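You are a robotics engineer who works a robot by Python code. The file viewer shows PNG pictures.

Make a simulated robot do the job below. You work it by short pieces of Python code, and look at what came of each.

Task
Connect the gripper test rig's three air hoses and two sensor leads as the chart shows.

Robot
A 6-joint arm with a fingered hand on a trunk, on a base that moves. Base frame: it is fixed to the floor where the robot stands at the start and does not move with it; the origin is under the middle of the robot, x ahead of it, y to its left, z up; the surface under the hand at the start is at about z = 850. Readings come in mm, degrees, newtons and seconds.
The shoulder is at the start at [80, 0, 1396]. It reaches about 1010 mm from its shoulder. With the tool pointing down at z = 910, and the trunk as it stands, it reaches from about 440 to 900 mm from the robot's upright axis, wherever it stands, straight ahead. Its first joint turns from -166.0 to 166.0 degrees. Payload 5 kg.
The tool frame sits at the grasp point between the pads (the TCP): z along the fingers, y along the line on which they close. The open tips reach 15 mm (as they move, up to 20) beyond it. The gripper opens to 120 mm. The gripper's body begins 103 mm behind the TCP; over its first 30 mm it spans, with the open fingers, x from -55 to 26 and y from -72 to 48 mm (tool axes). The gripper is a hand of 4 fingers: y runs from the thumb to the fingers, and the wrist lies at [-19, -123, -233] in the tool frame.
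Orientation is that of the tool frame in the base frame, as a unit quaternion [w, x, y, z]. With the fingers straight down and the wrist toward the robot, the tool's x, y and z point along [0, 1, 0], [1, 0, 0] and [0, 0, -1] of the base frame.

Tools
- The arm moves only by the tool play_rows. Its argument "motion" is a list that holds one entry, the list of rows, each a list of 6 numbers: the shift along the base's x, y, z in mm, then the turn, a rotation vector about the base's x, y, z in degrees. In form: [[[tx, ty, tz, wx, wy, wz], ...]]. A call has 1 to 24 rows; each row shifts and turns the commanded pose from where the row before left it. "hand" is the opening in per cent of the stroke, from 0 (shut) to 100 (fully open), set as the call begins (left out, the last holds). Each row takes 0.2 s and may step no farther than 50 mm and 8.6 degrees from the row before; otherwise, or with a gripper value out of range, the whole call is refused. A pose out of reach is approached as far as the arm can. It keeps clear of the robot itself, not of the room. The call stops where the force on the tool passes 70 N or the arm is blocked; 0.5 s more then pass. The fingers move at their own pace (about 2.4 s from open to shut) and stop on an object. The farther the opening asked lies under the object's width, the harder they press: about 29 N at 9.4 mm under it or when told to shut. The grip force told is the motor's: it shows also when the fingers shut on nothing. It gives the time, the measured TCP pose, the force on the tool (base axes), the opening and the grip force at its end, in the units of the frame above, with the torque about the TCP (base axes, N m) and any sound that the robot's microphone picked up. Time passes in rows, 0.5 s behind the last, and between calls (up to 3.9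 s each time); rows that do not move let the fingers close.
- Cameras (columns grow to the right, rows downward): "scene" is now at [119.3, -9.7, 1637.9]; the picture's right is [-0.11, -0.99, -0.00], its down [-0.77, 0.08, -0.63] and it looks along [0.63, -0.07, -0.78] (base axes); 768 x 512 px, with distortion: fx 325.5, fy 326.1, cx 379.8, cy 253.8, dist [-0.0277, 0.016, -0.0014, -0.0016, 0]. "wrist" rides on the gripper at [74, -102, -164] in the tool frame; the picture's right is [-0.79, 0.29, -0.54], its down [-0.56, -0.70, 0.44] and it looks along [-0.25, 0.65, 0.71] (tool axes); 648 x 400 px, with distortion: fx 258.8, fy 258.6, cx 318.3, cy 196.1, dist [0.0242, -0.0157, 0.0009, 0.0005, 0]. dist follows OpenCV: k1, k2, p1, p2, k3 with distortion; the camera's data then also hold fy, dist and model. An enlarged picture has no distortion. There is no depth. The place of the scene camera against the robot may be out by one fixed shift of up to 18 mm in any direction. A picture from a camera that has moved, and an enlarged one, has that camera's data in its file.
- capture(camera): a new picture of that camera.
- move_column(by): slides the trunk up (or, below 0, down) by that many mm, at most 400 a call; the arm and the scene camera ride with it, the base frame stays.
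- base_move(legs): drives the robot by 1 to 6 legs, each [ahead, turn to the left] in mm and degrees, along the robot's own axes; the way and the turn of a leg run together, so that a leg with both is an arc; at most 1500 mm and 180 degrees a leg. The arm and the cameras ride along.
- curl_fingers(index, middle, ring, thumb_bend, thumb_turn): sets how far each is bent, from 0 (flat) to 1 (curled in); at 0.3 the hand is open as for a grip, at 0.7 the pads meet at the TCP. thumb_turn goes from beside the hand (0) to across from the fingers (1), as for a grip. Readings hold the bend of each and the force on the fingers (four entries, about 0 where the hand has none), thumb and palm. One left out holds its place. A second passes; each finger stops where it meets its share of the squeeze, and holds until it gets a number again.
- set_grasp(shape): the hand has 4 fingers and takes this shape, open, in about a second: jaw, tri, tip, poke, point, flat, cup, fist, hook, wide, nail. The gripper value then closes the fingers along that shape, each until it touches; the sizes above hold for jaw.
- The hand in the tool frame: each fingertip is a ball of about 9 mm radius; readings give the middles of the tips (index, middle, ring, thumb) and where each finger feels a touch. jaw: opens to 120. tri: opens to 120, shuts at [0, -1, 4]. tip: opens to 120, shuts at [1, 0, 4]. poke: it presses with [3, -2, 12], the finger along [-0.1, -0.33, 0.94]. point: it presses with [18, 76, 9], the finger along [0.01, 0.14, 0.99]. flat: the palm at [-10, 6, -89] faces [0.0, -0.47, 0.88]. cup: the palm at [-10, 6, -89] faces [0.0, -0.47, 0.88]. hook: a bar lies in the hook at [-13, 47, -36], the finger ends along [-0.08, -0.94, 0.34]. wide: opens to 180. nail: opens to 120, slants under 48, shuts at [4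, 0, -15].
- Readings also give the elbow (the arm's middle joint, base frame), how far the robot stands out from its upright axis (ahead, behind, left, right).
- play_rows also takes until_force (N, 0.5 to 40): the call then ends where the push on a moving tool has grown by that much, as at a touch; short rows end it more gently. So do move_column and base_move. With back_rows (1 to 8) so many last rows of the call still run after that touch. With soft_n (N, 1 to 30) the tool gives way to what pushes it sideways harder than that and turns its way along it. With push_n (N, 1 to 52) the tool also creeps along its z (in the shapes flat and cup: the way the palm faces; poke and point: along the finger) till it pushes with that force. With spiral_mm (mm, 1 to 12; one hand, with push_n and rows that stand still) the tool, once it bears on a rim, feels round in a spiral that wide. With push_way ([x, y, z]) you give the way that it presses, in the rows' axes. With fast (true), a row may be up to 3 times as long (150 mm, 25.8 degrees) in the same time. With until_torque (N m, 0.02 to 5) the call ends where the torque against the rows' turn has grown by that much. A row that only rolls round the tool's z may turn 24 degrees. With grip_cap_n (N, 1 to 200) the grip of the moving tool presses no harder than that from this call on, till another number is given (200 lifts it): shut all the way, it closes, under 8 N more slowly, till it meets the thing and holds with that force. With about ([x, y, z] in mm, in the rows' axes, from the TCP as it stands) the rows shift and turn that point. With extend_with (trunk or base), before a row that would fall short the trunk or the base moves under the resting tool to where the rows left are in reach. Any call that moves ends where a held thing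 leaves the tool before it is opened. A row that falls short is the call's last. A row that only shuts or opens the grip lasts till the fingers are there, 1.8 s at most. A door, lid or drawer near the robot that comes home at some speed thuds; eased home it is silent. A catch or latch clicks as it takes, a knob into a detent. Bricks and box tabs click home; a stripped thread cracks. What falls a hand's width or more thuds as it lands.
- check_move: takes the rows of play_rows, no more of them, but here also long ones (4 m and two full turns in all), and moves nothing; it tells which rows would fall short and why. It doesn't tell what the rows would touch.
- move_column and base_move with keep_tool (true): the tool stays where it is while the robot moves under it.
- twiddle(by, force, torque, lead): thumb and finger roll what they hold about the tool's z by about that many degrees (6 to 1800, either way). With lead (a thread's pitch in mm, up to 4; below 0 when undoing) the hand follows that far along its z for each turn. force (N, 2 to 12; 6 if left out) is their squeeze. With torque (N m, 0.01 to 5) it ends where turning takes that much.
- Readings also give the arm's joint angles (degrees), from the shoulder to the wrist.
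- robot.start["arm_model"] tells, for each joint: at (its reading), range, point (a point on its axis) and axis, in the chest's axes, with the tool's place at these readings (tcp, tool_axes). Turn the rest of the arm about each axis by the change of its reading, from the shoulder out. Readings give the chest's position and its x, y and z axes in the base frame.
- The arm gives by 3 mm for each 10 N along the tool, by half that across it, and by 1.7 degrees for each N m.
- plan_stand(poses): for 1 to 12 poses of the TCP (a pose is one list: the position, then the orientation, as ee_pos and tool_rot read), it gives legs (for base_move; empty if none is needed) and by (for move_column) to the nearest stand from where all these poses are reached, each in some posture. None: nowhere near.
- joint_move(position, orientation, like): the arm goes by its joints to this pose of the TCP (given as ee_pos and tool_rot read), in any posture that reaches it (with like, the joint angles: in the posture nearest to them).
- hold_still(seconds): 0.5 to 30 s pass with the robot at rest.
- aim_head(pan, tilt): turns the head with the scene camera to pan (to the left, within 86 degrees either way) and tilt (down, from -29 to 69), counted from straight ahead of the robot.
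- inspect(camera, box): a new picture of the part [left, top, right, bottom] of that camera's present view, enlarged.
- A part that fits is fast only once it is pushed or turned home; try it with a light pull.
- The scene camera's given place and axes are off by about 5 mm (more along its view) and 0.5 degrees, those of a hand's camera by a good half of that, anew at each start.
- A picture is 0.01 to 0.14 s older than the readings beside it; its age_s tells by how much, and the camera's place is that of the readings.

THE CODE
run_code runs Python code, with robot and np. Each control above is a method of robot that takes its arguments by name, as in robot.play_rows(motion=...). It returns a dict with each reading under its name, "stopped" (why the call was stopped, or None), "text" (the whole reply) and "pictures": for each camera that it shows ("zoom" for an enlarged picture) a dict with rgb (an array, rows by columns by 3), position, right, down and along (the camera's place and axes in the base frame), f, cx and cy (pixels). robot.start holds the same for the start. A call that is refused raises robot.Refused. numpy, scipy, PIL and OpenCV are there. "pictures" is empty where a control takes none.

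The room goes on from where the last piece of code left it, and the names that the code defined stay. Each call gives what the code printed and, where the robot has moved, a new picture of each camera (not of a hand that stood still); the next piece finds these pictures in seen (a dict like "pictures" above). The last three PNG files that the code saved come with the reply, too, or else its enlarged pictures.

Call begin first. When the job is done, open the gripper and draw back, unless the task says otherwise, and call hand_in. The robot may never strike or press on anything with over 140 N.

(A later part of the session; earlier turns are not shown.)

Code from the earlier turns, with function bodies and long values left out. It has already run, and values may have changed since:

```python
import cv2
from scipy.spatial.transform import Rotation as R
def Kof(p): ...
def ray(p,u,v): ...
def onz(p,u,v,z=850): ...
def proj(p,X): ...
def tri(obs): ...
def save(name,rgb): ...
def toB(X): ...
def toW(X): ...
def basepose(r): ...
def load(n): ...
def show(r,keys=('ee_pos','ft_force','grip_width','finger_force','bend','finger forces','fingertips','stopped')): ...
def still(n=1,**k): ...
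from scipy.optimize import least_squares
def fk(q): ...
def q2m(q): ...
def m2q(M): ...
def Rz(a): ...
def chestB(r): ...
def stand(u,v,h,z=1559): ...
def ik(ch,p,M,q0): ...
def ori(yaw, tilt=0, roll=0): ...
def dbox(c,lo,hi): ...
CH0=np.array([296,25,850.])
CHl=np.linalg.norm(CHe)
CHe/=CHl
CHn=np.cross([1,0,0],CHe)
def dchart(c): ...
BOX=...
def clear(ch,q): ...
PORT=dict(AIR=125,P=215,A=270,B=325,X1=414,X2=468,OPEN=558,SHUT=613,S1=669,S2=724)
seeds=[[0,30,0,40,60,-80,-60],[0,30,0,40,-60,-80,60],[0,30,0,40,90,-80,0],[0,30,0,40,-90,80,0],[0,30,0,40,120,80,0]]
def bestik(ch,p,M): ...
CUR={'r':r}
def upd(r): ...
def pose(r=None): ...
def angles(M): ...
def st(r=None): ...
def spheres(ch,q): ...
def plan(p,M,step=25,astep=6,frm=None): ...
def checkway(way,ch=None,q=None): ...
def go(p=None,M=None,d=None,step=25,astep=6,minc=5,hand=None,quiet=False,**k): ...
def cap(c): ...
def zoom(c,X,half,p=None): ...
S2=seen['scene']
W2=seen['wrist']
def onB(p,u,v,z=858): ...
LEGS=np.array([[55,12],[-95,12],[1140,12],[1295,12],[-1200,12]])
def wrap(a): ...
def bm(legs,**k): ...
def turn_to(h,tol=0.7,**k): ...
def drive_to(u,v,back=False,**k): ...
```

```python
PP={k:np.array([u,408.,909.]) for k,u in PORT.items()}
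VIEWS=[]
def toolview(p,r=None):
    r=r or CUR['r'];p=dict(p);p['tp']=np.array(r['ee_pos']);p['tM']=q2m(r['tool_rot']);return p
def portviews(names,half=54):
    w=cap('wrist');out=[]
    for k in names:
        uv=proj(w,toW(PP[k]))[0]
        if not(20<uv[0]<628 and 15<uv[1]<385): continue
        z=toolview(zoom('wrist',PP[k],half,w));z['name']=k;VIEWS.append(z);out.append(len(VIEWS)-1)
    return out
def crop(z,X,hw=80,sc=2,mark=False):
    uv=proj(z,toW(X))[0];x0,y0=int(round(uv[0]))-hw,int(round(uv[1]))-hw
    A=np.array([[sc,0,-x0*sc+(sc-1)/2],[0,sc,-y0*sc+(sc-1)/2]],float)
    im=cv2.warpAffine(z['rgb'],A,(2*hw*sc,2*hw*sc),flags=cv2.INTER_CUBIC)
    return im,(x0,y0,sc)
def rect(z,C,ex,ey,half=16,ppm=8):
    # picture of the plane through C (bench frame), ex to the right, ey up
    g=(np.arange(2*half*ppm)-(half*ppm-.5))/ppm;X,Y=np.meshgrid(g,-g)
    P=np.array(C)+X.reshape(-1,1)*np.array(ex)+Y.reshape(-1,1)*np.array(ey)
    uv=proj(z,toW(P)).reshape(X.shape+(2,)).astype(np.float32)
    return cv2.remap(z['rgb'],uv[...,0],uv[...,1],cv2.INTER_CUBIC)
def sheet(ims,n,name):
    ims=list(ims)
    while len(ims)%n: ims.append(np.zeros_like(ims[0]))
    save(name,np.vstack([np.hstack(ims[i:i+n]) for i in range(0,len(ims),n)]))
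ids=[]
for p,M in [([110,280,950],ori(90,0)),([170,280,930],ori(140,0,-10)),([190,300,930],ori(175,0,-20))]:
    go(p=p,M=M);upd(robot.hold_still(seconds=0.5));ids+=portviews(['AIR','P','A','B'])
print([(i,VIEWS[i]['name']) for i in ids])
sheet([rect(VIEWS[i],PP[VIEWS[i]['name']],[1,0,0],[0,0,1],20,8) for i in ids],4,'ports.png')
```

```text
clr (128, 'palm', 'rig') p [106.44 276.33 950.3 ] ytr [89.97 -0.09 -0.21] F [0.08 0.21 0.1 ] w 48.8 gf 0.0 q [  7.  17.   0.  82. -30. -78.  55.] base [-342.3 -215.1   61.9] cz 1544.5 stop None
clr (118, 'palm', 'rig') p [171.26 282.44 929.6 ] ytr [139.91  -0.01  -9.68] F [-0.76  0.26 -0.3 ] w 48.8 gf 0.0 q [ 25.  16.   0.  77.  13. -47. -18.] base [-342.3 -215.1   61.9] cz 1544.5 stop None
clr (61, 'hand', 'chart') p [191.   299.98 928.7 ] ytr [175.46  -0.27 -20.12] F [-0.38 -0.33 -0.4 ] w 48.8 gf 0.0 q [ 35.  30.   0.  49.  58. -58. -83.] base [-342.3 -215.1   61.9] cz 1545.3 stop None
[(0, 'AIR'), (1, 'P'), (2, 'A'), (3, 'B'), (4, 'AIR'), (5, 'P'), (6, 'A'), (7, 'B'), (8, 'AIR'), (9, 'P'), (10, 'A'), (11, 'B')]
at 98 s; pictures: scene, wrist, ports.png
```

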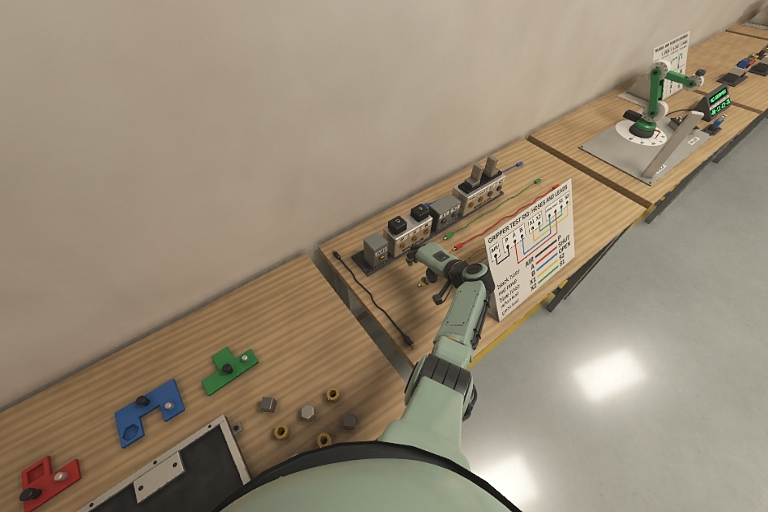

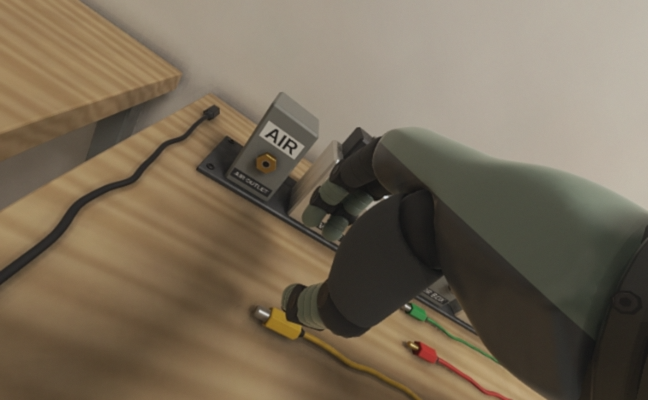

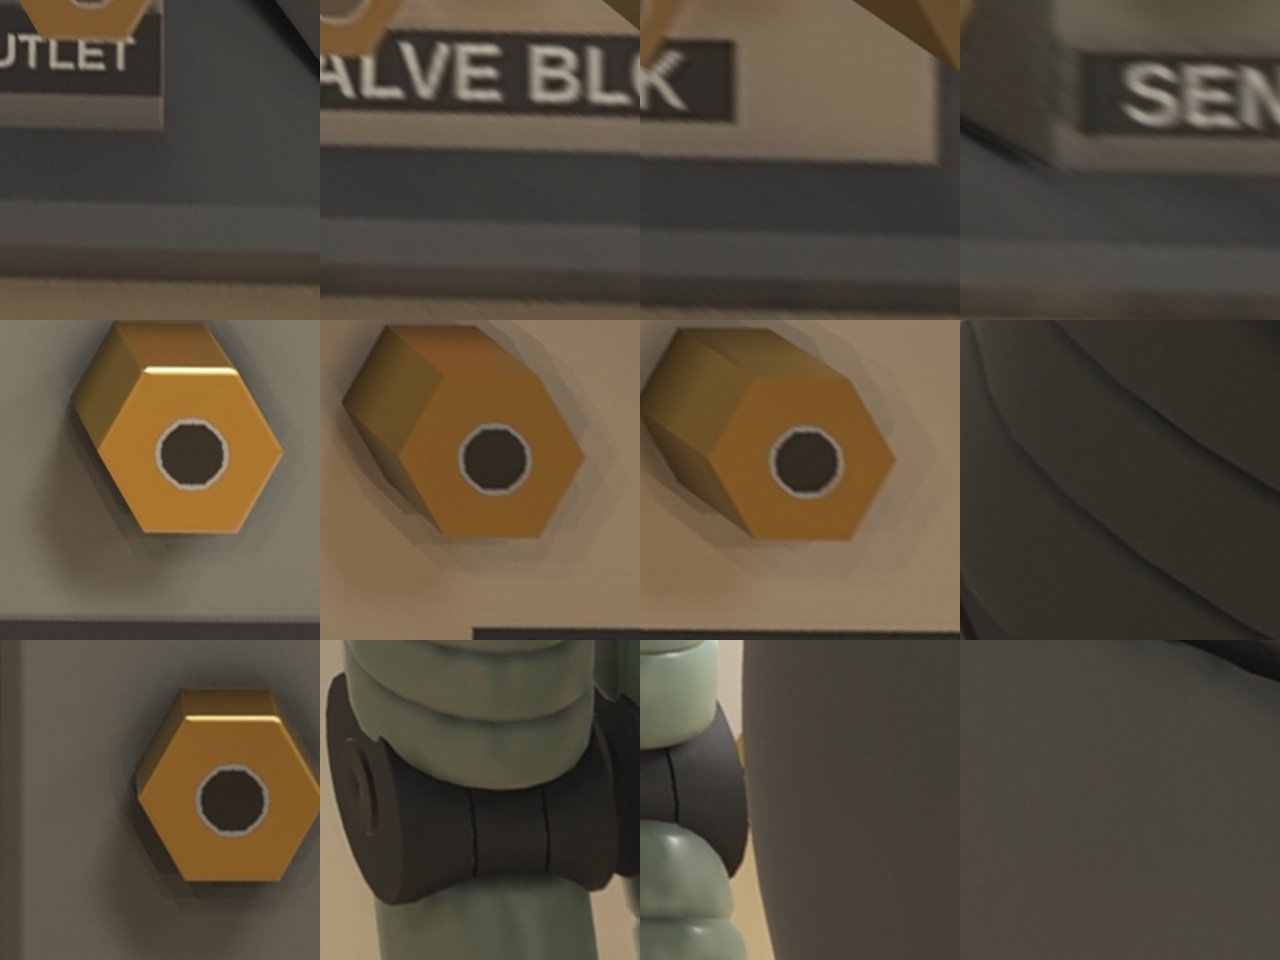

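```python
def findport(z,C,half=30,ppm=6,rd=3.9,rr=4.6):
    im=rect(z,C,[1,0,0],[0,0,1],half,ppm);g=cv2.cvtColor(im,cv2.COLOR_RGB2GRAY).astype(np.float32)
    b=im[...,2].astype(np.float32)
    n=int(6.2*ppm);yy,xx=np.mgrid[-n:n+1,-n:n+1]/ppm;rho=np.hypot(xx,yy)
    t=np.where(rho<rd,0.0,np.where(rho<rr,1.0,0.3)).astype(np.float32);t=cv2.GaussianBlur(t,(0,0),0.25*ppm)
    s=cv2.matchTemplate(0.5*(g+b),t,cv2.TM_CCOEFF_NORMED);s=np.nan_to_num(s)
    iy,ix=np.unravel_index(s.argmax(),s.shape);sc=s.max()
    def sub(a,b,c): return 0.5*(a-c)/(a-2*b+c) if (a-2*b+c)<0 else 0
    fx=ix+(sub(*s[iy,ix-1:ix+2]) if 0<ix<s.shape[1]-1 else 0)+n;fy=iy+(sub(*s[iy-1:iy+2,ix]) if 0<iy<s.shape[0]-1 else 0)+n
    X=np.array(C)+np.array([(fx-(half*ppm-.5))/ppm,0,-(fy-(half*ppm-.5))/ppm])
    im=im.copy();cv2.drawMarker(im,(int(round(fx)),int(round(fy))),(255,0,0),cv2.MARKER_CROSS,12,1)
    cv2.putText(im,f"{z.get('name','')} {sc:.2f}",(3,14),0,0.5,(0,255,0),1)
    return proj(z,toW(X))[0],sc,im,X
for k in PP: PP[k]=PP[k]+[0,6,0]
ims=[]
for z in VIEWS:
    z['uv'],z['sc'],im,X=findport(z,PP[z['name']],20,6);ims.append(im)
sheet(ims,4,'ports.png')
for k in ['AIR','P','A']:
    o=[(z,*z['uv']) for z in VIEWS if z['name']==k and z['sc']>.6]
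    if len(o)>1: X,e=tri(o);print(k,toB(X),np.array(e))
z=VIEWS[0];print((z['position']-z['tp'])@z['tM'],np.array([z['right'],z['down'],z['along']])@z['tM'])
```

```text
AIR [134.54 417.81 903.2 ] [0.6  0.19 0.72]
P [225.67 416.82 903.25] [0.41 0.41]
A [281.68 416.45 903.1 ] [0.57 0.57]
[  72.06 -100.81 -163.84] [[-0.79  0.29 -0.54]
 [-0.56 -0.7   0.44]
 [-0.25  0.65  0.72]]
at 98 s; pictures: ports.png
```

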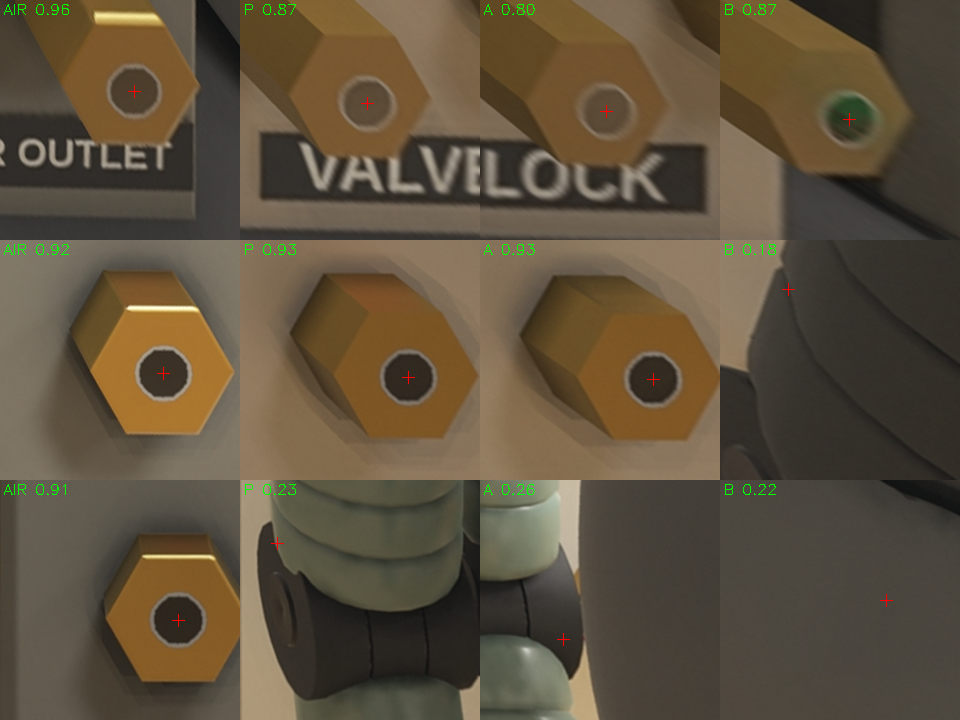

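```python
PP['AIR']=np.array([134.5,417.8,903.2]);PP['P']=np.array([225.7,416.8,903.2]);PP['A']=np.array([281.7,416.5,903.1]);PP['B']=np.array([337,416.3,903.1])
for k,u in dict(X1=425,X2=480,OPEN=569,SHUT=625,S1=680,S2=735).items(): PP[k]=np.array([u,416,903.])
ids=[]
for p,M in [([220,330,950],ori(175,-10,0)),([200,340,930],ori(150,-5,20)),([190,330,920],ori(120,20,0)),([200,350,915],ori(90,15,20)),([130,350,915],ori(90,15,-10)),([120,320,930],ori(70,30,0)),([100,280,930],ori(110,-15,-15)),([120,250,1000],ori(135,-15,0))]:
    try: go(p=p,M=M,minc=12)
    except RuntimeError as e: print(e);continue
    upd(robot.hold_still(seconds=0.5));ids+=portviews(['AIR','P','A','B'])
ims=[]
for i in ids:
    z=VIEWS[i];z['uv'],z['sc'],im,X=findport(z,PP[z['name']],16,6);ims.append(im)
sheet(ims,8,'ports.png')
for z in VIEWS:
    if z['name']=='AIR': print((z['position']-z['tp'])@z['tM'],(np.array([z['right'],z['along']])@z['tM']).ravel()*100)
```

```text
clr (56, 'wrist', 'chart') p [219.63 328.9  950.1 ] ytr [174.87  -9.97  -0.02] F [-0.21  1.15 -1.  ] w 48.8 gf 0.0 q [ 26.  36.   0.  50.  26. -57. -61.] base [-342.3 -215.1   61.9] cz 1545.6 stop None
not moved: clearance (12, 'palm', 'sol') ikerr 3.1 jump 15 q [ 18.  57.   0.  12.   1. -50. -20.]
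clr (61, 'palm', 'sol') p [188.41 329.35 919.7 ] ytr [120.    20.29   0.03] F [ 0.4  -0.31  0.8 ] w 48.8 gf 0.1 q [ 25.  26.   0.  60.  16. -47.   7.] base [-342.3 -215.1   61.9] cz 1546.2 stop None
clr (68, 'palm', 'rig') p [199.75 351.77 917.4 ] ytr [89.71 14.96 19.78] F [ 0.59 -0.68 -0.4 ] w 48.8 gf 0.0 q [ 20.  42.   0.  38.  -4. -58.  51.] base [-342.3 -215.1   61.9] cz 1546.2 stop None
clr (69, 'palm', 'rig') p [130.62 351.18 916.7 ] ytr [90.2  15.27 -9.91] F [ 0.91  0.93 -0.1 ] w 48.8 gf 0.1 q [  5.  18.   0.  68. -38. -52.  75.] base [-342.3 -215.1   61.9] cz 1545.7 stop None
clr (86, 'palm', 'rig') p [120.04 317.87 929.6 ] ytr [70.01 29.84 -0.25] F [ 0.28 -0.02  0.2 ] w 48.8 gf 0.0 q [  6.  12.   0.  78. -35. -58.  95.] base [-342.3 -215.1   61.9] cz 1545.7 stop None
clr (97, 'palm', 'rig') p [ 99.02 281.92 927.3 ] ytr [109.99 -15.38 -14.89] F [ 0.21 -0.08  0.2 ] w 48.8 gf 0.0 q [  0.  12.   0.  78. -49. -64.  50.] base [-342.3 -215.1   61.9] cz 1545.7 stop None
clr (105, 'palm', 'rig') p [ 121.42  250.1  1001.8 ] ytr [135.32 -14.64  -0.29] F [-0.5   1.03 -0.1 ] w 48.8 gf 0.1 q [ 14.  12.   0.  97. -14. -72.  -3.] base [-342.3 -215.1   61.9] cz 1543.9 stop None
[  72.06 -100.81 -163.84] [-78.9   29.06 -54.13 -25.12  65.15  71.59]
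[  72.17 -102.8  -163.31] [-78.96  28.79 -54.19 -25.07  65.46  71.32]
[  72.06 -102.83 -163.41] [-78.96  28.81 -54.17 -25.08  65.43  71.34]
[  74.04 -102.87 -163.84] [-78.87  28.83 -54.31 -25.21  65.38  71.34]
[  73.53 -100.97 -165.25] [-79.    28.77 -54.14 -25.17  65.31  71.42]
[  72.57 -100.34 -164.36] [-78.95  28.83 -54.19 -25.17  65.31  71.41]
[  73.13 -101.47 -163.78] [-78.81  28.82 -54.39 -25.29  65.41  71.3 ]
[  73.06 -101.23 -163.49] [-78.94  28.96 -54.14 -24.98  65.39  71.41]
[  71.76 -101.87 -164.09] [-78.91  28.8  -54.27 -25.16  65.43  71.32]
[  72.1  -102.51 -162.15] [-79.01  28.91 -54.07 -25.22  65.05  71.64]
at 114 s; pictures: scene, wrist, ports.png
```

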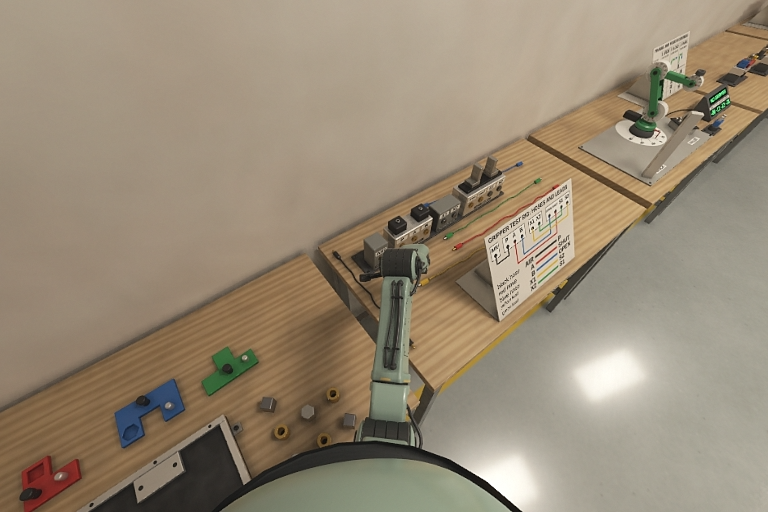

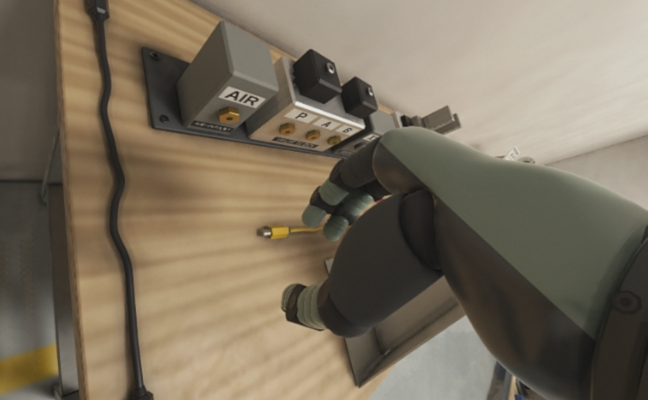

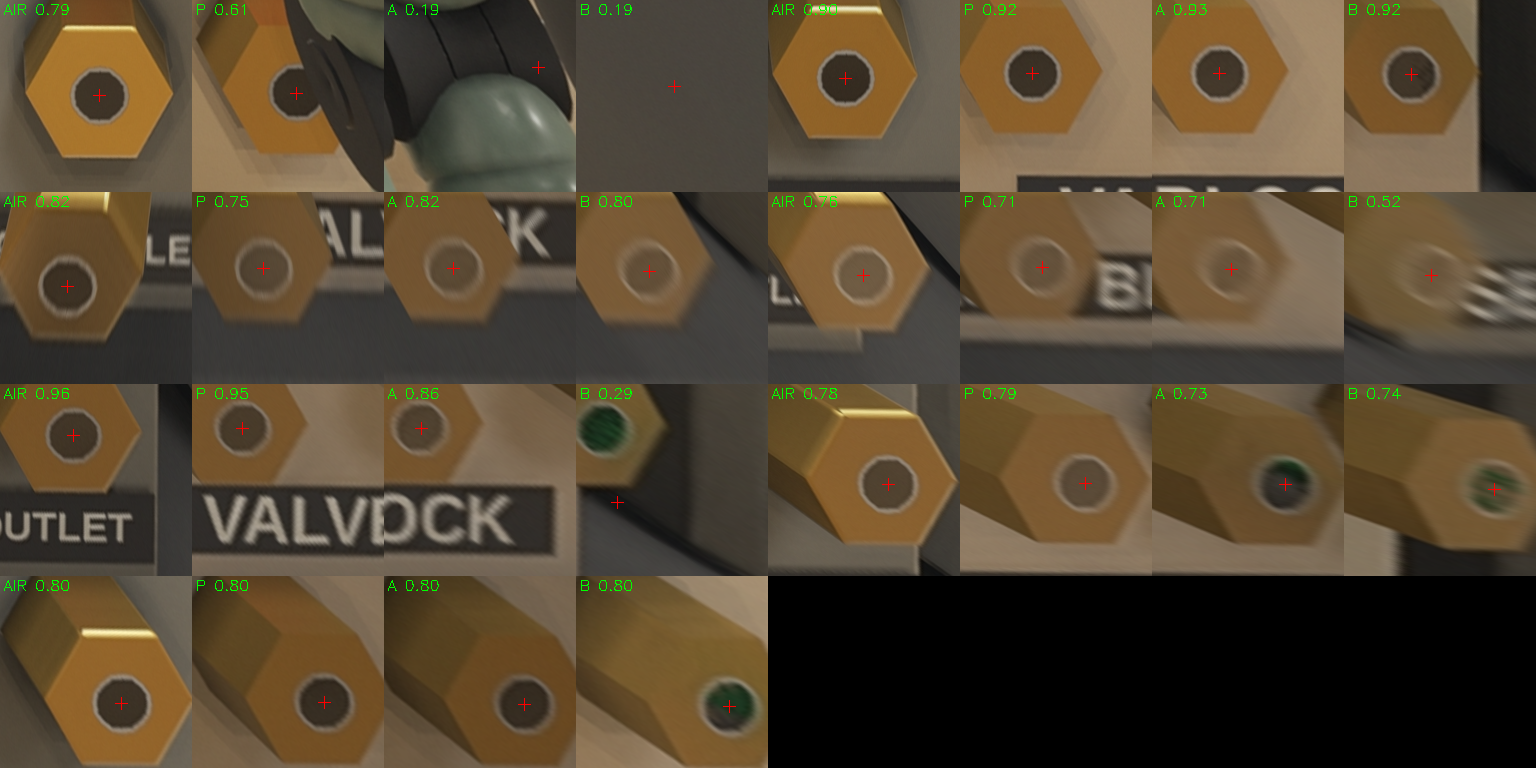

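```python
good=[z for z in VIEWS if z['sc']>0.7]
names=['AIR','P','A','B']
def camRT(z): return np.array([z['right'],z['down'],z['along']]).T,np.array(z['position'],float)
CM=R.from_matrix([z['tM'].T@camRT(z)[0] for z in good]).mean().as_matrix();CT=np.mean([(z['position']-z['tp'])@z['tM'] for z in good],0)
def corr(z,x,mode):
    if mode==1: Rc,t=camRT(z)
    else: Rc,t=z['tM']@CM,z['tp']+z['tM']@CT
    t=t+Rc@x[:3];Rc=Rc@R.from_rotvec(x[3:6],degrees=True).as_matrix()
    o=dict(z);o['position']=t;o['right'],o['down'],o['along']=Rc.T;return o
for mode in (1,2):
    def f(x):
        res=[]
        for z in good:
            c=corr(z,x,mode);o,d=ray(c,*z['uv']);X=toW(x[6+3*names.index(z['name']):][:3]);e=(X-o)-d*((X-o)@d);res+=[e@c['right'],e@c['down']]
        return np.r_[res,x[:3]/30,x[3:6]/3]
    x0=np.r_[np.zeros(6),np.concatenate([PP[k] for k in names])]
    s=least_squares(f,x0);e=s.fun[:-6];cov=np.linalg.inv(s.jac.T@s.jac)*np.mean(e**2)
    print(mode,'rms0',np.sqrt(np.mean(f(x0)[:-6]**2)),'rms',np.sqrt(np.mean(e**2)),s.x[:6],np.sqrt(np.diag(cov))[:9]);print(s.x[6:].reshape(-1,3))
    globals()[f'CAL{mode}']=s.x.copy()
print(CT)
```

```text
1 rms0 1.5843817435350125 rms 0.39759488617115823 [1.01 0.8  0.31 0.86 0.36 0.37] [0.67 0.83 0.93 0.15 0.12 0.12 0.3  0.36 0.49]
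[[134.64 416.17 910.31]
 [224.1  415.29 911.46]
 [278.79 414.85 912.07]
 [333.22 414.62 912.74]]
2 rms0 1.5445951252806398 rms 0.5180638254843151 [ 4.12 -4.86  1.01 -0.29 -0.47  0.04] [0.86 1.07 1.19 0.2  0.16 0.16 0.39 0.47 0.65]
[[134.46 416.71 910.32]
 [224.25 416.24 909.42]
 [279.45 416.09 908.59]
 [334.83 416.02 907.4 ]]
[  72.56 -101.56 -163.8 ]
at 114 s; pictures: none, as the robot has not moved
```

```python
for mode in (1,2):
    def ports(x): return {k:np.array([x[6]+s*np.cos(np.radians(x[9])),x[7]+s*np.sin(np.radians(x[9])),x[8]]) for k,s in zip(names,[0,x[10],x[10]+x[11],x[10]+2*x[11]])}
    def f(x):
        res=[];P=ports(x)
        for z in good:
            c=corr(z,x,mode);o,d=ray(c,*z['uv']);X=toW(P[z['name']]);e=(X-o)-d*((X-o)@d);res+=[e@c['right'],e@c['down']]
        return np.r_[res,x[:3]/10,x[3:6]/1]
    s=least_squares(f,np.r_[np.zeros(6),134,416,910,0,90,55]);e=s.fun[:-6];cov=np.linalg.inv(s.jac.T@s.jac)*np.mean(e**2)
    print(mode,'rms',np.sqrt(np.mean(e**2)),s.x,np.sqrt(np.diag(cov)))
    globals()[f'CAL{mode}']=s.x.copy()
    print(np.array([[good[i]['name'][0]+':%.1f,%.1f'%(e[2*i],e[2*i+1])] for i in range(len(good))]).ravel())
```

```text
1 rms 0.4401687990885116 [  2.42  -0.83  -0.23   0.53   0.16   0.37 134.6  415.79 911.33  -0.36  90.06  55.16] [0.58 0.75 0.96 0.13 0.11 0.12 0.32 0.36 0.41 0.16 0.39 0.27]
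['A:-0.1,-0.3' 'P:-0.1,-0.1' 'A:-0.1,-0.0' 'B:-0.2,0.1' 'A:0.3,-0.3' 'P:0.1,-0.2' 'A:0.0,-0.1' 'A:-0.2,-0.9' 'A:-0.6,0.6' 'A:0.3,0.6' 'P:0.5,0.5' 'A:0.6,0.4'
 'B:0.7,0.4' 'A:-0.2,-0.0' 'P:-0.3,-0.3' 'A:-0.4,-0.3' 'B:-0.5,-0.4' 'A:0.0,0.1' 'P:-0.3,0.3' 'A:-0.4,0.2' 'A:-0.0,-0.2' 'P:-0.1,-0.0' 'A:-0.2,0.1' 'A:0.8,0.3'
 'P:0.5,0.7' 'A:0.3,1.0' 'B:0.1,1.2' 'A:-0.0,-0.9' 'P:-0.1,-0.8' 'A:-0.1,-0.8' 'B:-0.1,-0.7']
2 rms 0.5603089157769484 [  2.53  -3.33   1.41   0.02  -0.23   0.03 134.48 417.05 909.33  -0.36  89.53  54.35] [0.74 0.96 1.22 0.17 0.14 0.16 0.41 0.45 0.52 0.2  0.49 0.35]
['A:-0.2,0.2' 'P:-0.2,0.1' 'A:-0.3,0.1' 'B:-0.3,0.1' 'A:0.1,0.3' 'P:0.0,-0.0' 'A:-0.2,-0.2' 'A:0.4,-0.0' 'A:-1.3,0.1' 'A:0.4,-0.7' 'P:0.6,-0.6' 'A:0.7,-0.5'
 'B:0.9,-0.5' 'A:0.1,-1.1' 'P:0.1,-0.5' 'A:-0.1,0.1' 'B:-0.1,0.2' 'A:-0.6,0.8' 'P:-0.4,0.7' 'A:-0.2,0.5' 'A:-0.4,0.2' 'P:-0.4,0.4' 'A:-0.4,0.5' 'A:0.8,0.1'
 'P:1.2,-0.3' 'A:1.3,-0.4' 'B:1.5,-0.7' 'A:-0.5,0.4' 'P:-0.7,0.3' 'A:-0.9,0.1' 'B:-1.0,0.1']
at 114 s; pictures: none, as the robot has not moved
```

```python
def cz(z): return corr(z,CAL1,1)
OFF=dict(AIR=0,P=90,A=145,B=200,X1=290,X2=345,OPEN=435,SHUT=490,S1=545,S2=600)
def setports(k,X,ang=-0.36):
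    e=np.array([np.cos(np.radians(ang)),np.sin(np.radians(ang)),0])
    for n,s in OFF.items(): PP[n]=np.array(X,float)+e*(s-OFF[k])
setports('AIR',[134.6,415.8,911.])
BOX.update(rig=([100,424,850],[770,500,975]),sol=([200,432,850],[360,490,1002]),jaws=([595,446,850],[712,488,1047]))
def wz(X,half=54):
    return cz(toolview(zoom('wrist',X,half)))
def topview(z,C,half=40,ppm=6,grid=10):
    im=rect(z,C,[1,0,0],[0,1,0],half,ppm).copy()
    for ax in (0,1):
        for g in np.arange(np.ceil((C[ax]-half)/grid)*grid,C[ax]+half,grid):
            k=int(round((g-C[ax])*ppm*(1 if ax==0 else -1)+half*ppm-.5))
            for g2 in np.arange(np.ceil((C[1-ax]-half)/grid)*grid,C[1-ax]+half,grid):
                k2=int(round((g2-C[1-ax])*ppm*(-1 if ax==0 else 1)+half*ppm-.5))
                if ax==0: cv2.circle(im,(k,k2),1,(0,255,255),-1)
            if int(round(g))%(2*grid)==0: cv2.putText(im,str(int(g)),(k-12,12) if ax==0 else (2,k+4),0,0.4,(0,255,255),1)
    return im
def col(z,**k):
    r=upd(robot.move_column(by=float(z-CUR['r']['chest position'][2]),**k));st()
go(p=[80,400,1000],M=ori(100,10,0))
col(1400,keep_tool=True)
F0=np.array([28,560,859.])
go(p=[60,490,950],M=ori(100,10,0));upd(robot.hold_still(seconds=0.5));za=wz(F0,80)
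go(p=[30,530,930],M=ori(90,10,15));upd(robot.hold_still(seconds=0.5));zb=wz(F0,80)
sheet([topview(za,F0),topview(zb,F0)],2,'top.png')
save('a.png',np.hstack([za['rgb'],zb['rgb']]))
```

```text
clr (108, 'palm', 'rig') p [ 77.27 398.31 998.1 ] ytr [100.01   9.72   0.19] F [ 0.44 -0.81  0.1 ] w 48.8 gf 0.0 q [  2.  24.   0.  79. -23. -72.  54.] base [-342.3 -215.1   61.9] cz 1543.9 stop None
p [ 77.76 398.21 999.6 ] ytr [100.     9.82   0.13] F [ 0.05  0.71 -0.3 ] w 48.8 gf 0.2 q [  2.  30.   0.  94. -22. -92.  46.] base [-342.3 -215.1   61.9] cz 1401.0 stop None
clr (48, 'palm', 'rig') p [ 74.87 426.25 982.3 ] ytr [94.03  7.19 -2.29] F [ -7.34 -31.54  10.7 ] w 50.4 gf 0.0 q [ -3.  34.   0.  83. -30. -89.  55.] base [-345.5 -219.7   61.4] cz 1402.3 stop stopped in row 5: the force on the tool passed its limit at 76 N (the readings are from after the stop); the commanded pose is now the measured one
Traceback (most recent call last):
  File "code23", line 26, in <module>
    go(p=[60,490,950],M=ori(100,10,0));upd(robot.hold_still(seconds=0.5));za=wz(F0,80)
    ~~^^^^^^^^^^^^^^^^^^^^^^^^^^^^^^^^
  File "code14", line 54, in go
    if r['stopped'] and 'until_force' not in k: raise RuntimeError(r['text'])
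                                                ^^^^^^^^^^^^^^^^^^^^^^^^^^^^^
RuntimeError: time_s: 121.1
ee_pos: [773.1, 25.4, 982.3]
tool_rot: [-0.01, 0.893, 0.445, 0.065]
ft_force: [-26.3, -18.9, 10.7]
wrist_torque: [-0.36, -0.15, -0.9]
grip_width: 50.4
finger_force: 0.0
shape: tri
bend: [0.52, 0.55, 0.95, 0.53, 1.0]
finger forces: [13.8, 33.7, 0.0, 0.0, 0.0, 0.1]
fingertips: [[12.1, 35.6, 4.4], [-9.9, 30.9, 3.8], [-32.7, -8.5, -65.6], [-0.3, -34.6, 3.1]]
touch: [[7.4, 39.5, 14.3], [-5.7, 31.6, 13.5], -, -]
joint angles: [-2.6, 33.9, 0.0, 82.6, -29.7, -89.1, 55.0]
elbow: [348.1, -53.6, 1087.0]
joints allow a turn about the tool's z of: [70.0, -150.0]
trunk travel left (down, up): [-682.0, 158.0]
robot x, y, heading: [31.3, -183.7, 20.2]
stands out: [819.0, 296.0, 338.0, 338.0]
chest position: [27.2, -185.7, 1402.3]
chest axes: [[0.9393, 0.3431, 0.0052], [-0.3432, 0.9393, 0.0009], [-0.0045, -0.0027, 1.0]]
head pan, tilt: [-8.1, 51.9]
stops so far: 1, the hardest at 76 N
stopped in row 5: the force on the tool passed its limit at 76 N (the readings are from after the stop); the commanded pose is now the measured one
at 121 s; hardest force stop 76 N; pictures: scene, wrist
```

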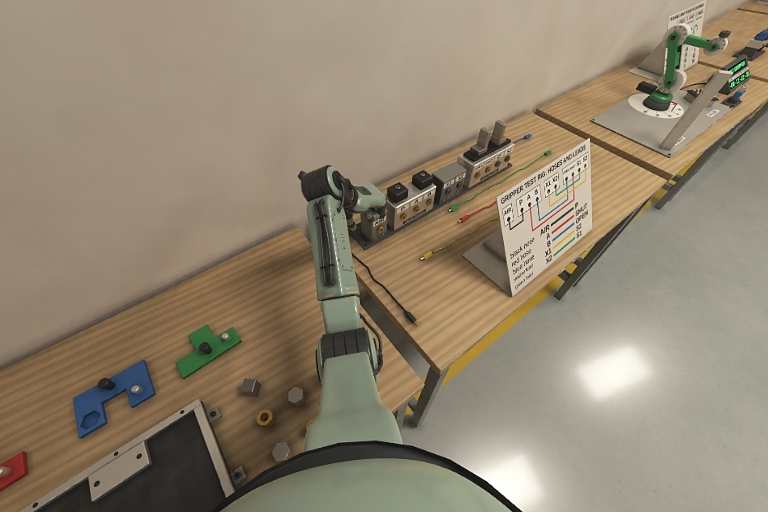

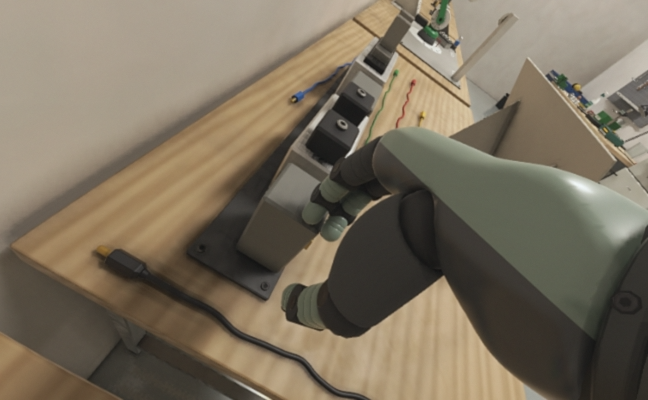

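```python
go(d=[-10,-15,25],step=10,minc=-99)
_sph=spheres
def spheres(ch,q):
    S=_sph(ch,q);P,T,fr=fk(q);tl=lambda x:ch[1]@(P+T@np.array(x,float))+ch[0]
    ft=np.array(CUR['r']['fingertips'])
    for tip,base in zip(ft,[[10,30,-90],[-12,30,-90],[-35,30,-90],[-5,-45,-100]]):
        base=np.array(base,float);S.append((tl(tip),10,'tip'))
        if tip[2]>-30:
            sg=np.sign(base[1]);mid=np.array([tip[0],sg*max(abs(tip[1])+18,42),-42.])
            for s in (.35,.7,1): S.append((tl(tip+(mid-tip)*s),12,'finger'))
            for s in (.5,1): S.append((tl(mid+(base-mid)*s),15 if sg>0 else 22,'finger'))
    return S
BOX.pop('rig')
BOX.update(air=([103,424,850],[166,490,975]),valve=([192,424,850],[368,495,968]),sens=([395,424,850],[510,490,955]),grip=([537,423,850],[768,500,978]),plate=([75,418,850],[795,520,860]))
def clear(ch,q):
    best=(1e9,'','')
    S=spheres(ch,q);C=np.array([s[0] for s in S]);rad=np.array([s[1] for s in S]);nm=[s[2] for s in S]
    db=lambda c,lo,hi:np.linalg.norm(np.maximum(0,np.maximum(np.array(lo)-c,c-np.array(hi))),axis=1)
    d=C-CH0;D=dict(chart=db(np.c_[d[:,0],d@CHe,d@CHn],[0,0,-3],[425,CHl,3]),foot=db(C,[305,20,850],[715,228,856]),strut=db(C,[330,60,850],[690,215,900]))
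    for k,b in BOX.items(): D[k]=db(C,*b)
    for k,dd in D.items():
        dd=dd-rad
        if k=='table': dd=dd+np.array([30 if n in('tip','finger') else 0 for n in nm])
        i=dd.argmin()
        if dd[i]<best[0]: best=(round(float(dd[i])),nm[i],k)
    return best
print(clear(chestB(CUR['r']),CUR['r']['joint angles']))
go(p=[30,380,1010],M=ori(100,10,0),minc=-5)
upd(robot.hold_still(seconds=0.5))
ims=[]
for k in ['AIR','P']:
    z=wz(PP[k]);z['name']=k;uv,sc,im,X=findport(z,PP[k],16,6);print(k,X,sc);ims.append(im)
sheet(ims,2,'ports.png')
```

```text
clr (95, 'palm', 'rig') p [ 66.11 422.44 999.7 ] ytr [96.03  7.68 -1.4 ] F [-0.09  0.71 -0.3 ] w 51.3 gf 0.1 q [ -2.  33.   0.  89. -28. -93.  52.] base [-345.5 -219.7   61.4] cz 1401.7 stop None
(12, 'tip', 'air')
clr (21, 'tip', 'air') p [  27.33  378.38 1012.1 ] ytr [99.98 10.32 -0.15] F [ 0.47 -0.39  0.8 ] w 51.0 gf 0.0 q [ -2.  26.   0. 104. -24. -98.  47.] base [-345.5 -219.6   61.4] cz 1401.7 stop None
AIR [131.55 415.8  904.47] 0.23181945
P [225.23 415.23 912.78] 0.2556645
at 124 s; pictures: scene, wrist, ports.png
```

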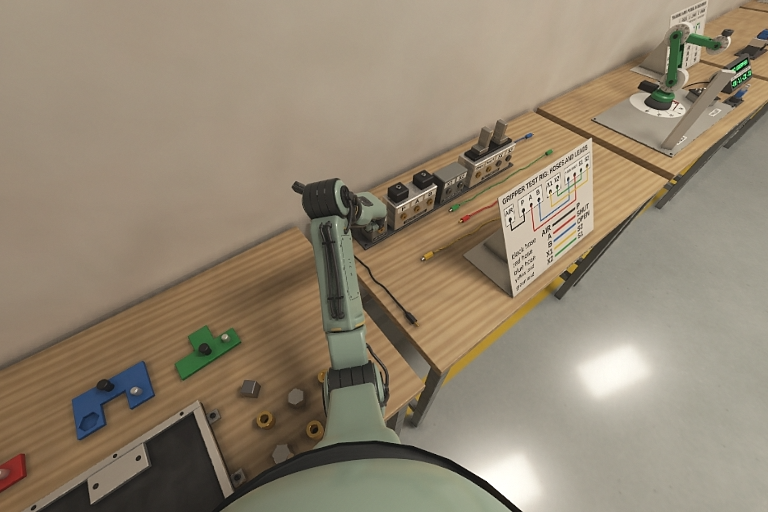

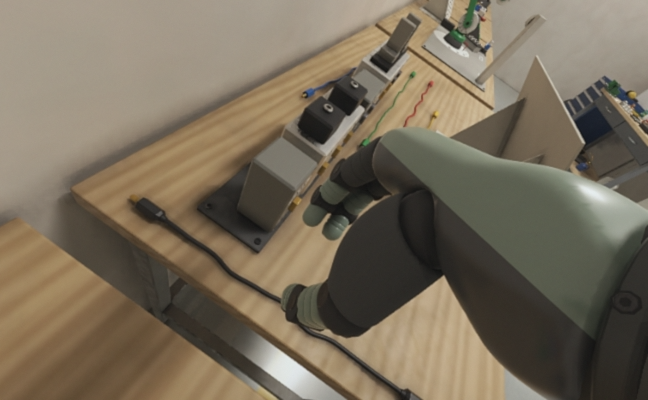

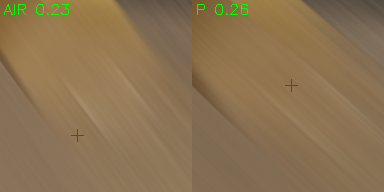

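```python
def overlay(p,sc=2):
    im=cv2.resize(p['rgb'],None,fx=sc,fy=sc,interpolation=cv2.INTER_CUBIC)
    def line(a,b,c):
        P=toW(np.linspace(a,b,8))
        if ((P-p['position'])@p['along']).min()<30: return
        uv=(proj(p,P)+.5)*sc-.5
        if np.abs(uv).max()<4000: cv2.polylines(im,[uv.round().astype(np.int32)],False,c,1)
    import itertools
    for k,(lo,hi) in BOX.items():
        if k in('wall','table'): continue
        V=np.array(list(itertools.product(*zip(lo,hi))),float)
        for i in range(8):
            for j in range(i):
                if (V[i]!=V[j]).sum()==1: line(V[i],V[j],(0,255,255))
    c=[CH0,CH0+[425,0,0],CH0+[425,0,0]+CHe*CHl,CH0+CHe*CHl]
    for i in range(4): line(c[i],c[(i+1)%4],(255,0,255))
    c=np.array([[305,20,851],[715,20,851],[715,228,851],[305,228,851]])
    for i in range(4): line(c[i],c[(i+1)%4],(255,0,255))
    line([0,635,850],[700,635,850],(255,0,0))
    return im
go(p=[90,290,980],M=ori(100,5,0));upd(robot.hold_still(seconds=0.5))
ims=[]
for k in ['AIR','P']:
    z=wz(PP[k]);z['name']=k;uv,sc,im,X=findport(z,PP[k],16,6);print(k,X,PP[k],sc);ims.append(im)
sheet(ims,2,'ports.png')
save('ov.png',overlay(cz(cap('wrist')),2))
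save('ov2.png',overlay(robot.inspect(camera='scene',box=[340,100,640,300])['pictures']['zoom'],2))
```

```text
clr (52, 'tip', 'air') p [ 89.58 289.21 978.8 ] ytr [100.34   4.93   0.1 ] F [ 0.13 -0.15  0.6 ] w 51.0 gf 0.1 q [  8.  20.   0. 107. -21. -96.  36.] base [-345.5 -219.6   61.4] cz 1401.7 stop None
AIR [134.56 415.8  911.33] [134.6 415.8 911. ] 0.9363644
P [224.43 415.23 911.91] [224.6  415.23 911.  ] 0.9020468
at 126 s; pictures: scene, wrist, ports.png, ov.png, ov2.png
```

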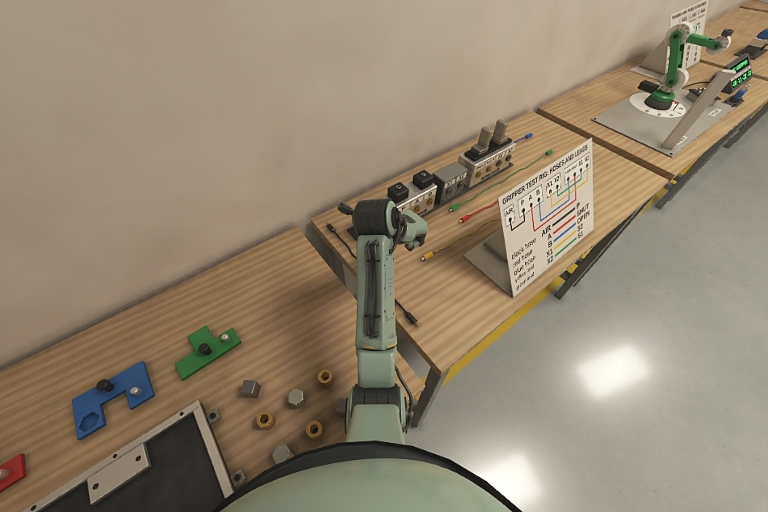

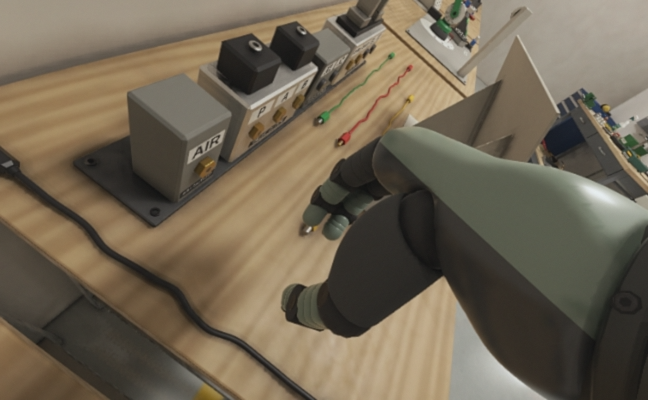

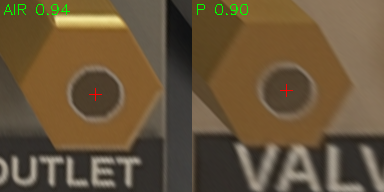

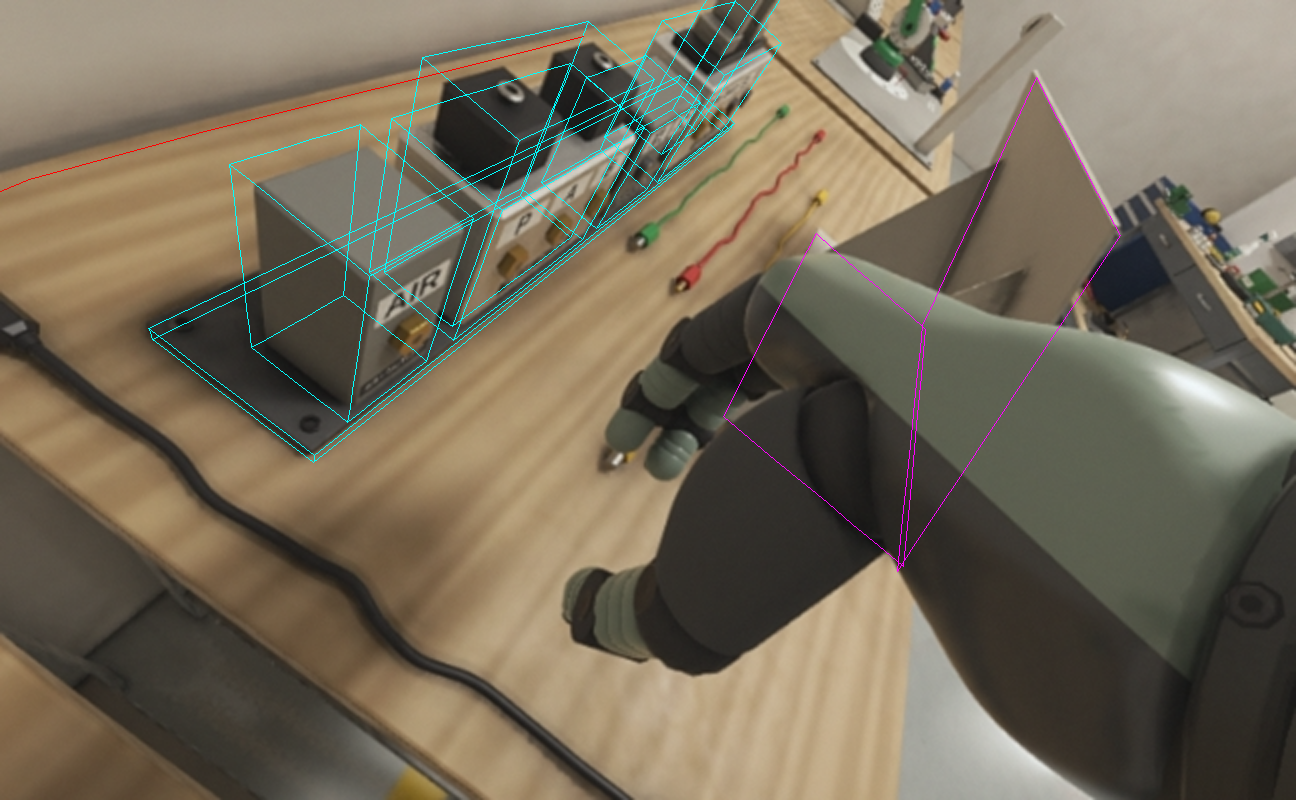

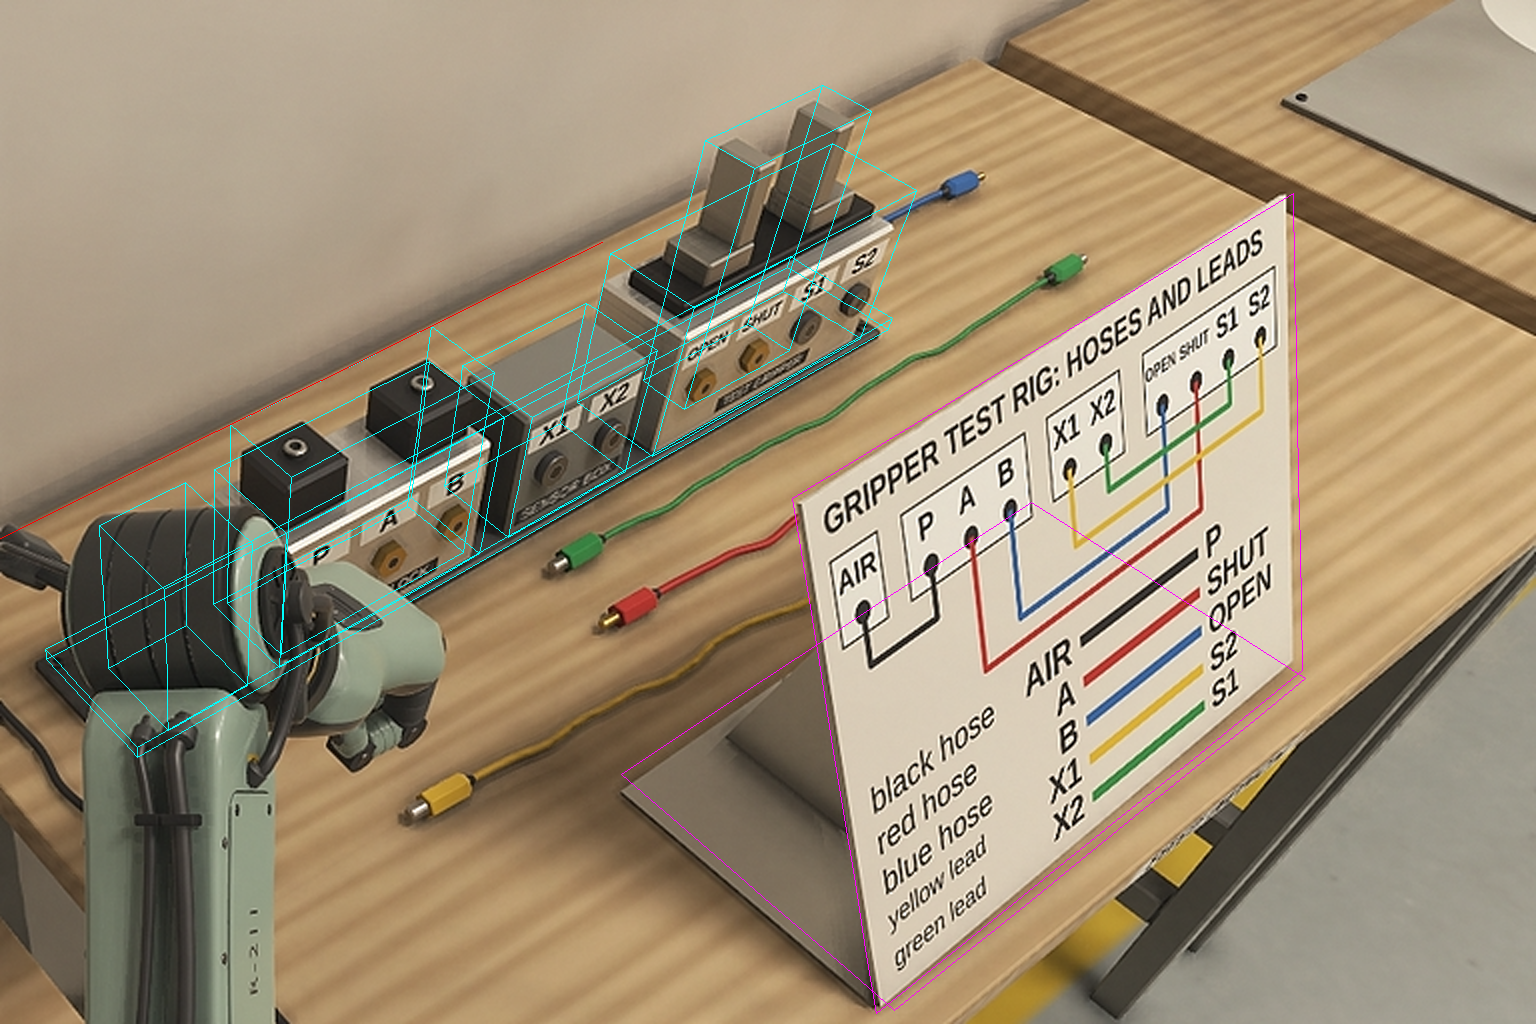

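```python
F0=np.array([30,555,859.])
go(p=[25,380,1020],M=ori(95,10,0))
go(p=[25,480,960],M=ori(90,10,0),minc=10);upd(robot.hold_still(seconds=0.5));za=wz(F0,70)
go(p=[25,540,920],M=ori(90,10,15),minc=10);upd(robot.hold_still(seconds=0.5));zb=wz(F0,70)
sheet([topview(za,F0),topview(zb,F0)],2,'top.png')
save('a.png',np.hstack([za['rgb'],zb['rgb']]))
```

```text
clr (56, 'tip', 'air') p [  27.24  382.43 1020.4 ] ytr [94.78 10.31 -0.19] F [ 0.47 -0.39  0.4 ] w 51.0 gf 0.0 q [  -4.   27.    0.  103.  -27. -100.   51.] base [-345.5 -219.6   61.4] cz 1401.7 stop None
clr (21, 'finger', 'air') p [ 24.5  478.78 959.2 ] ytr [90.17  9.75  0.1 ] F [-0.41  0.17 -0.3 ] w 51.0 gf 0.0 q [ -8.  36.   0.  75. -31. -89.  67.] base [-345.5 -219.6   61.4] cz 1402.2 stop None
clr (11, 'finger', 'air') p [ 26.38 540.09 919.  ] ytr [89.66  9.74 15.11] F [-0.66  0.75  0.4 ] w 51.0 gf 0.0 q [ -5.  52.   0.  43. -17. -79.  72.] base [-345.5 -219.6   61.4] cz 1402.2 stop None
at 131 s; pictures: scene, wrist, top.png, a.png
```

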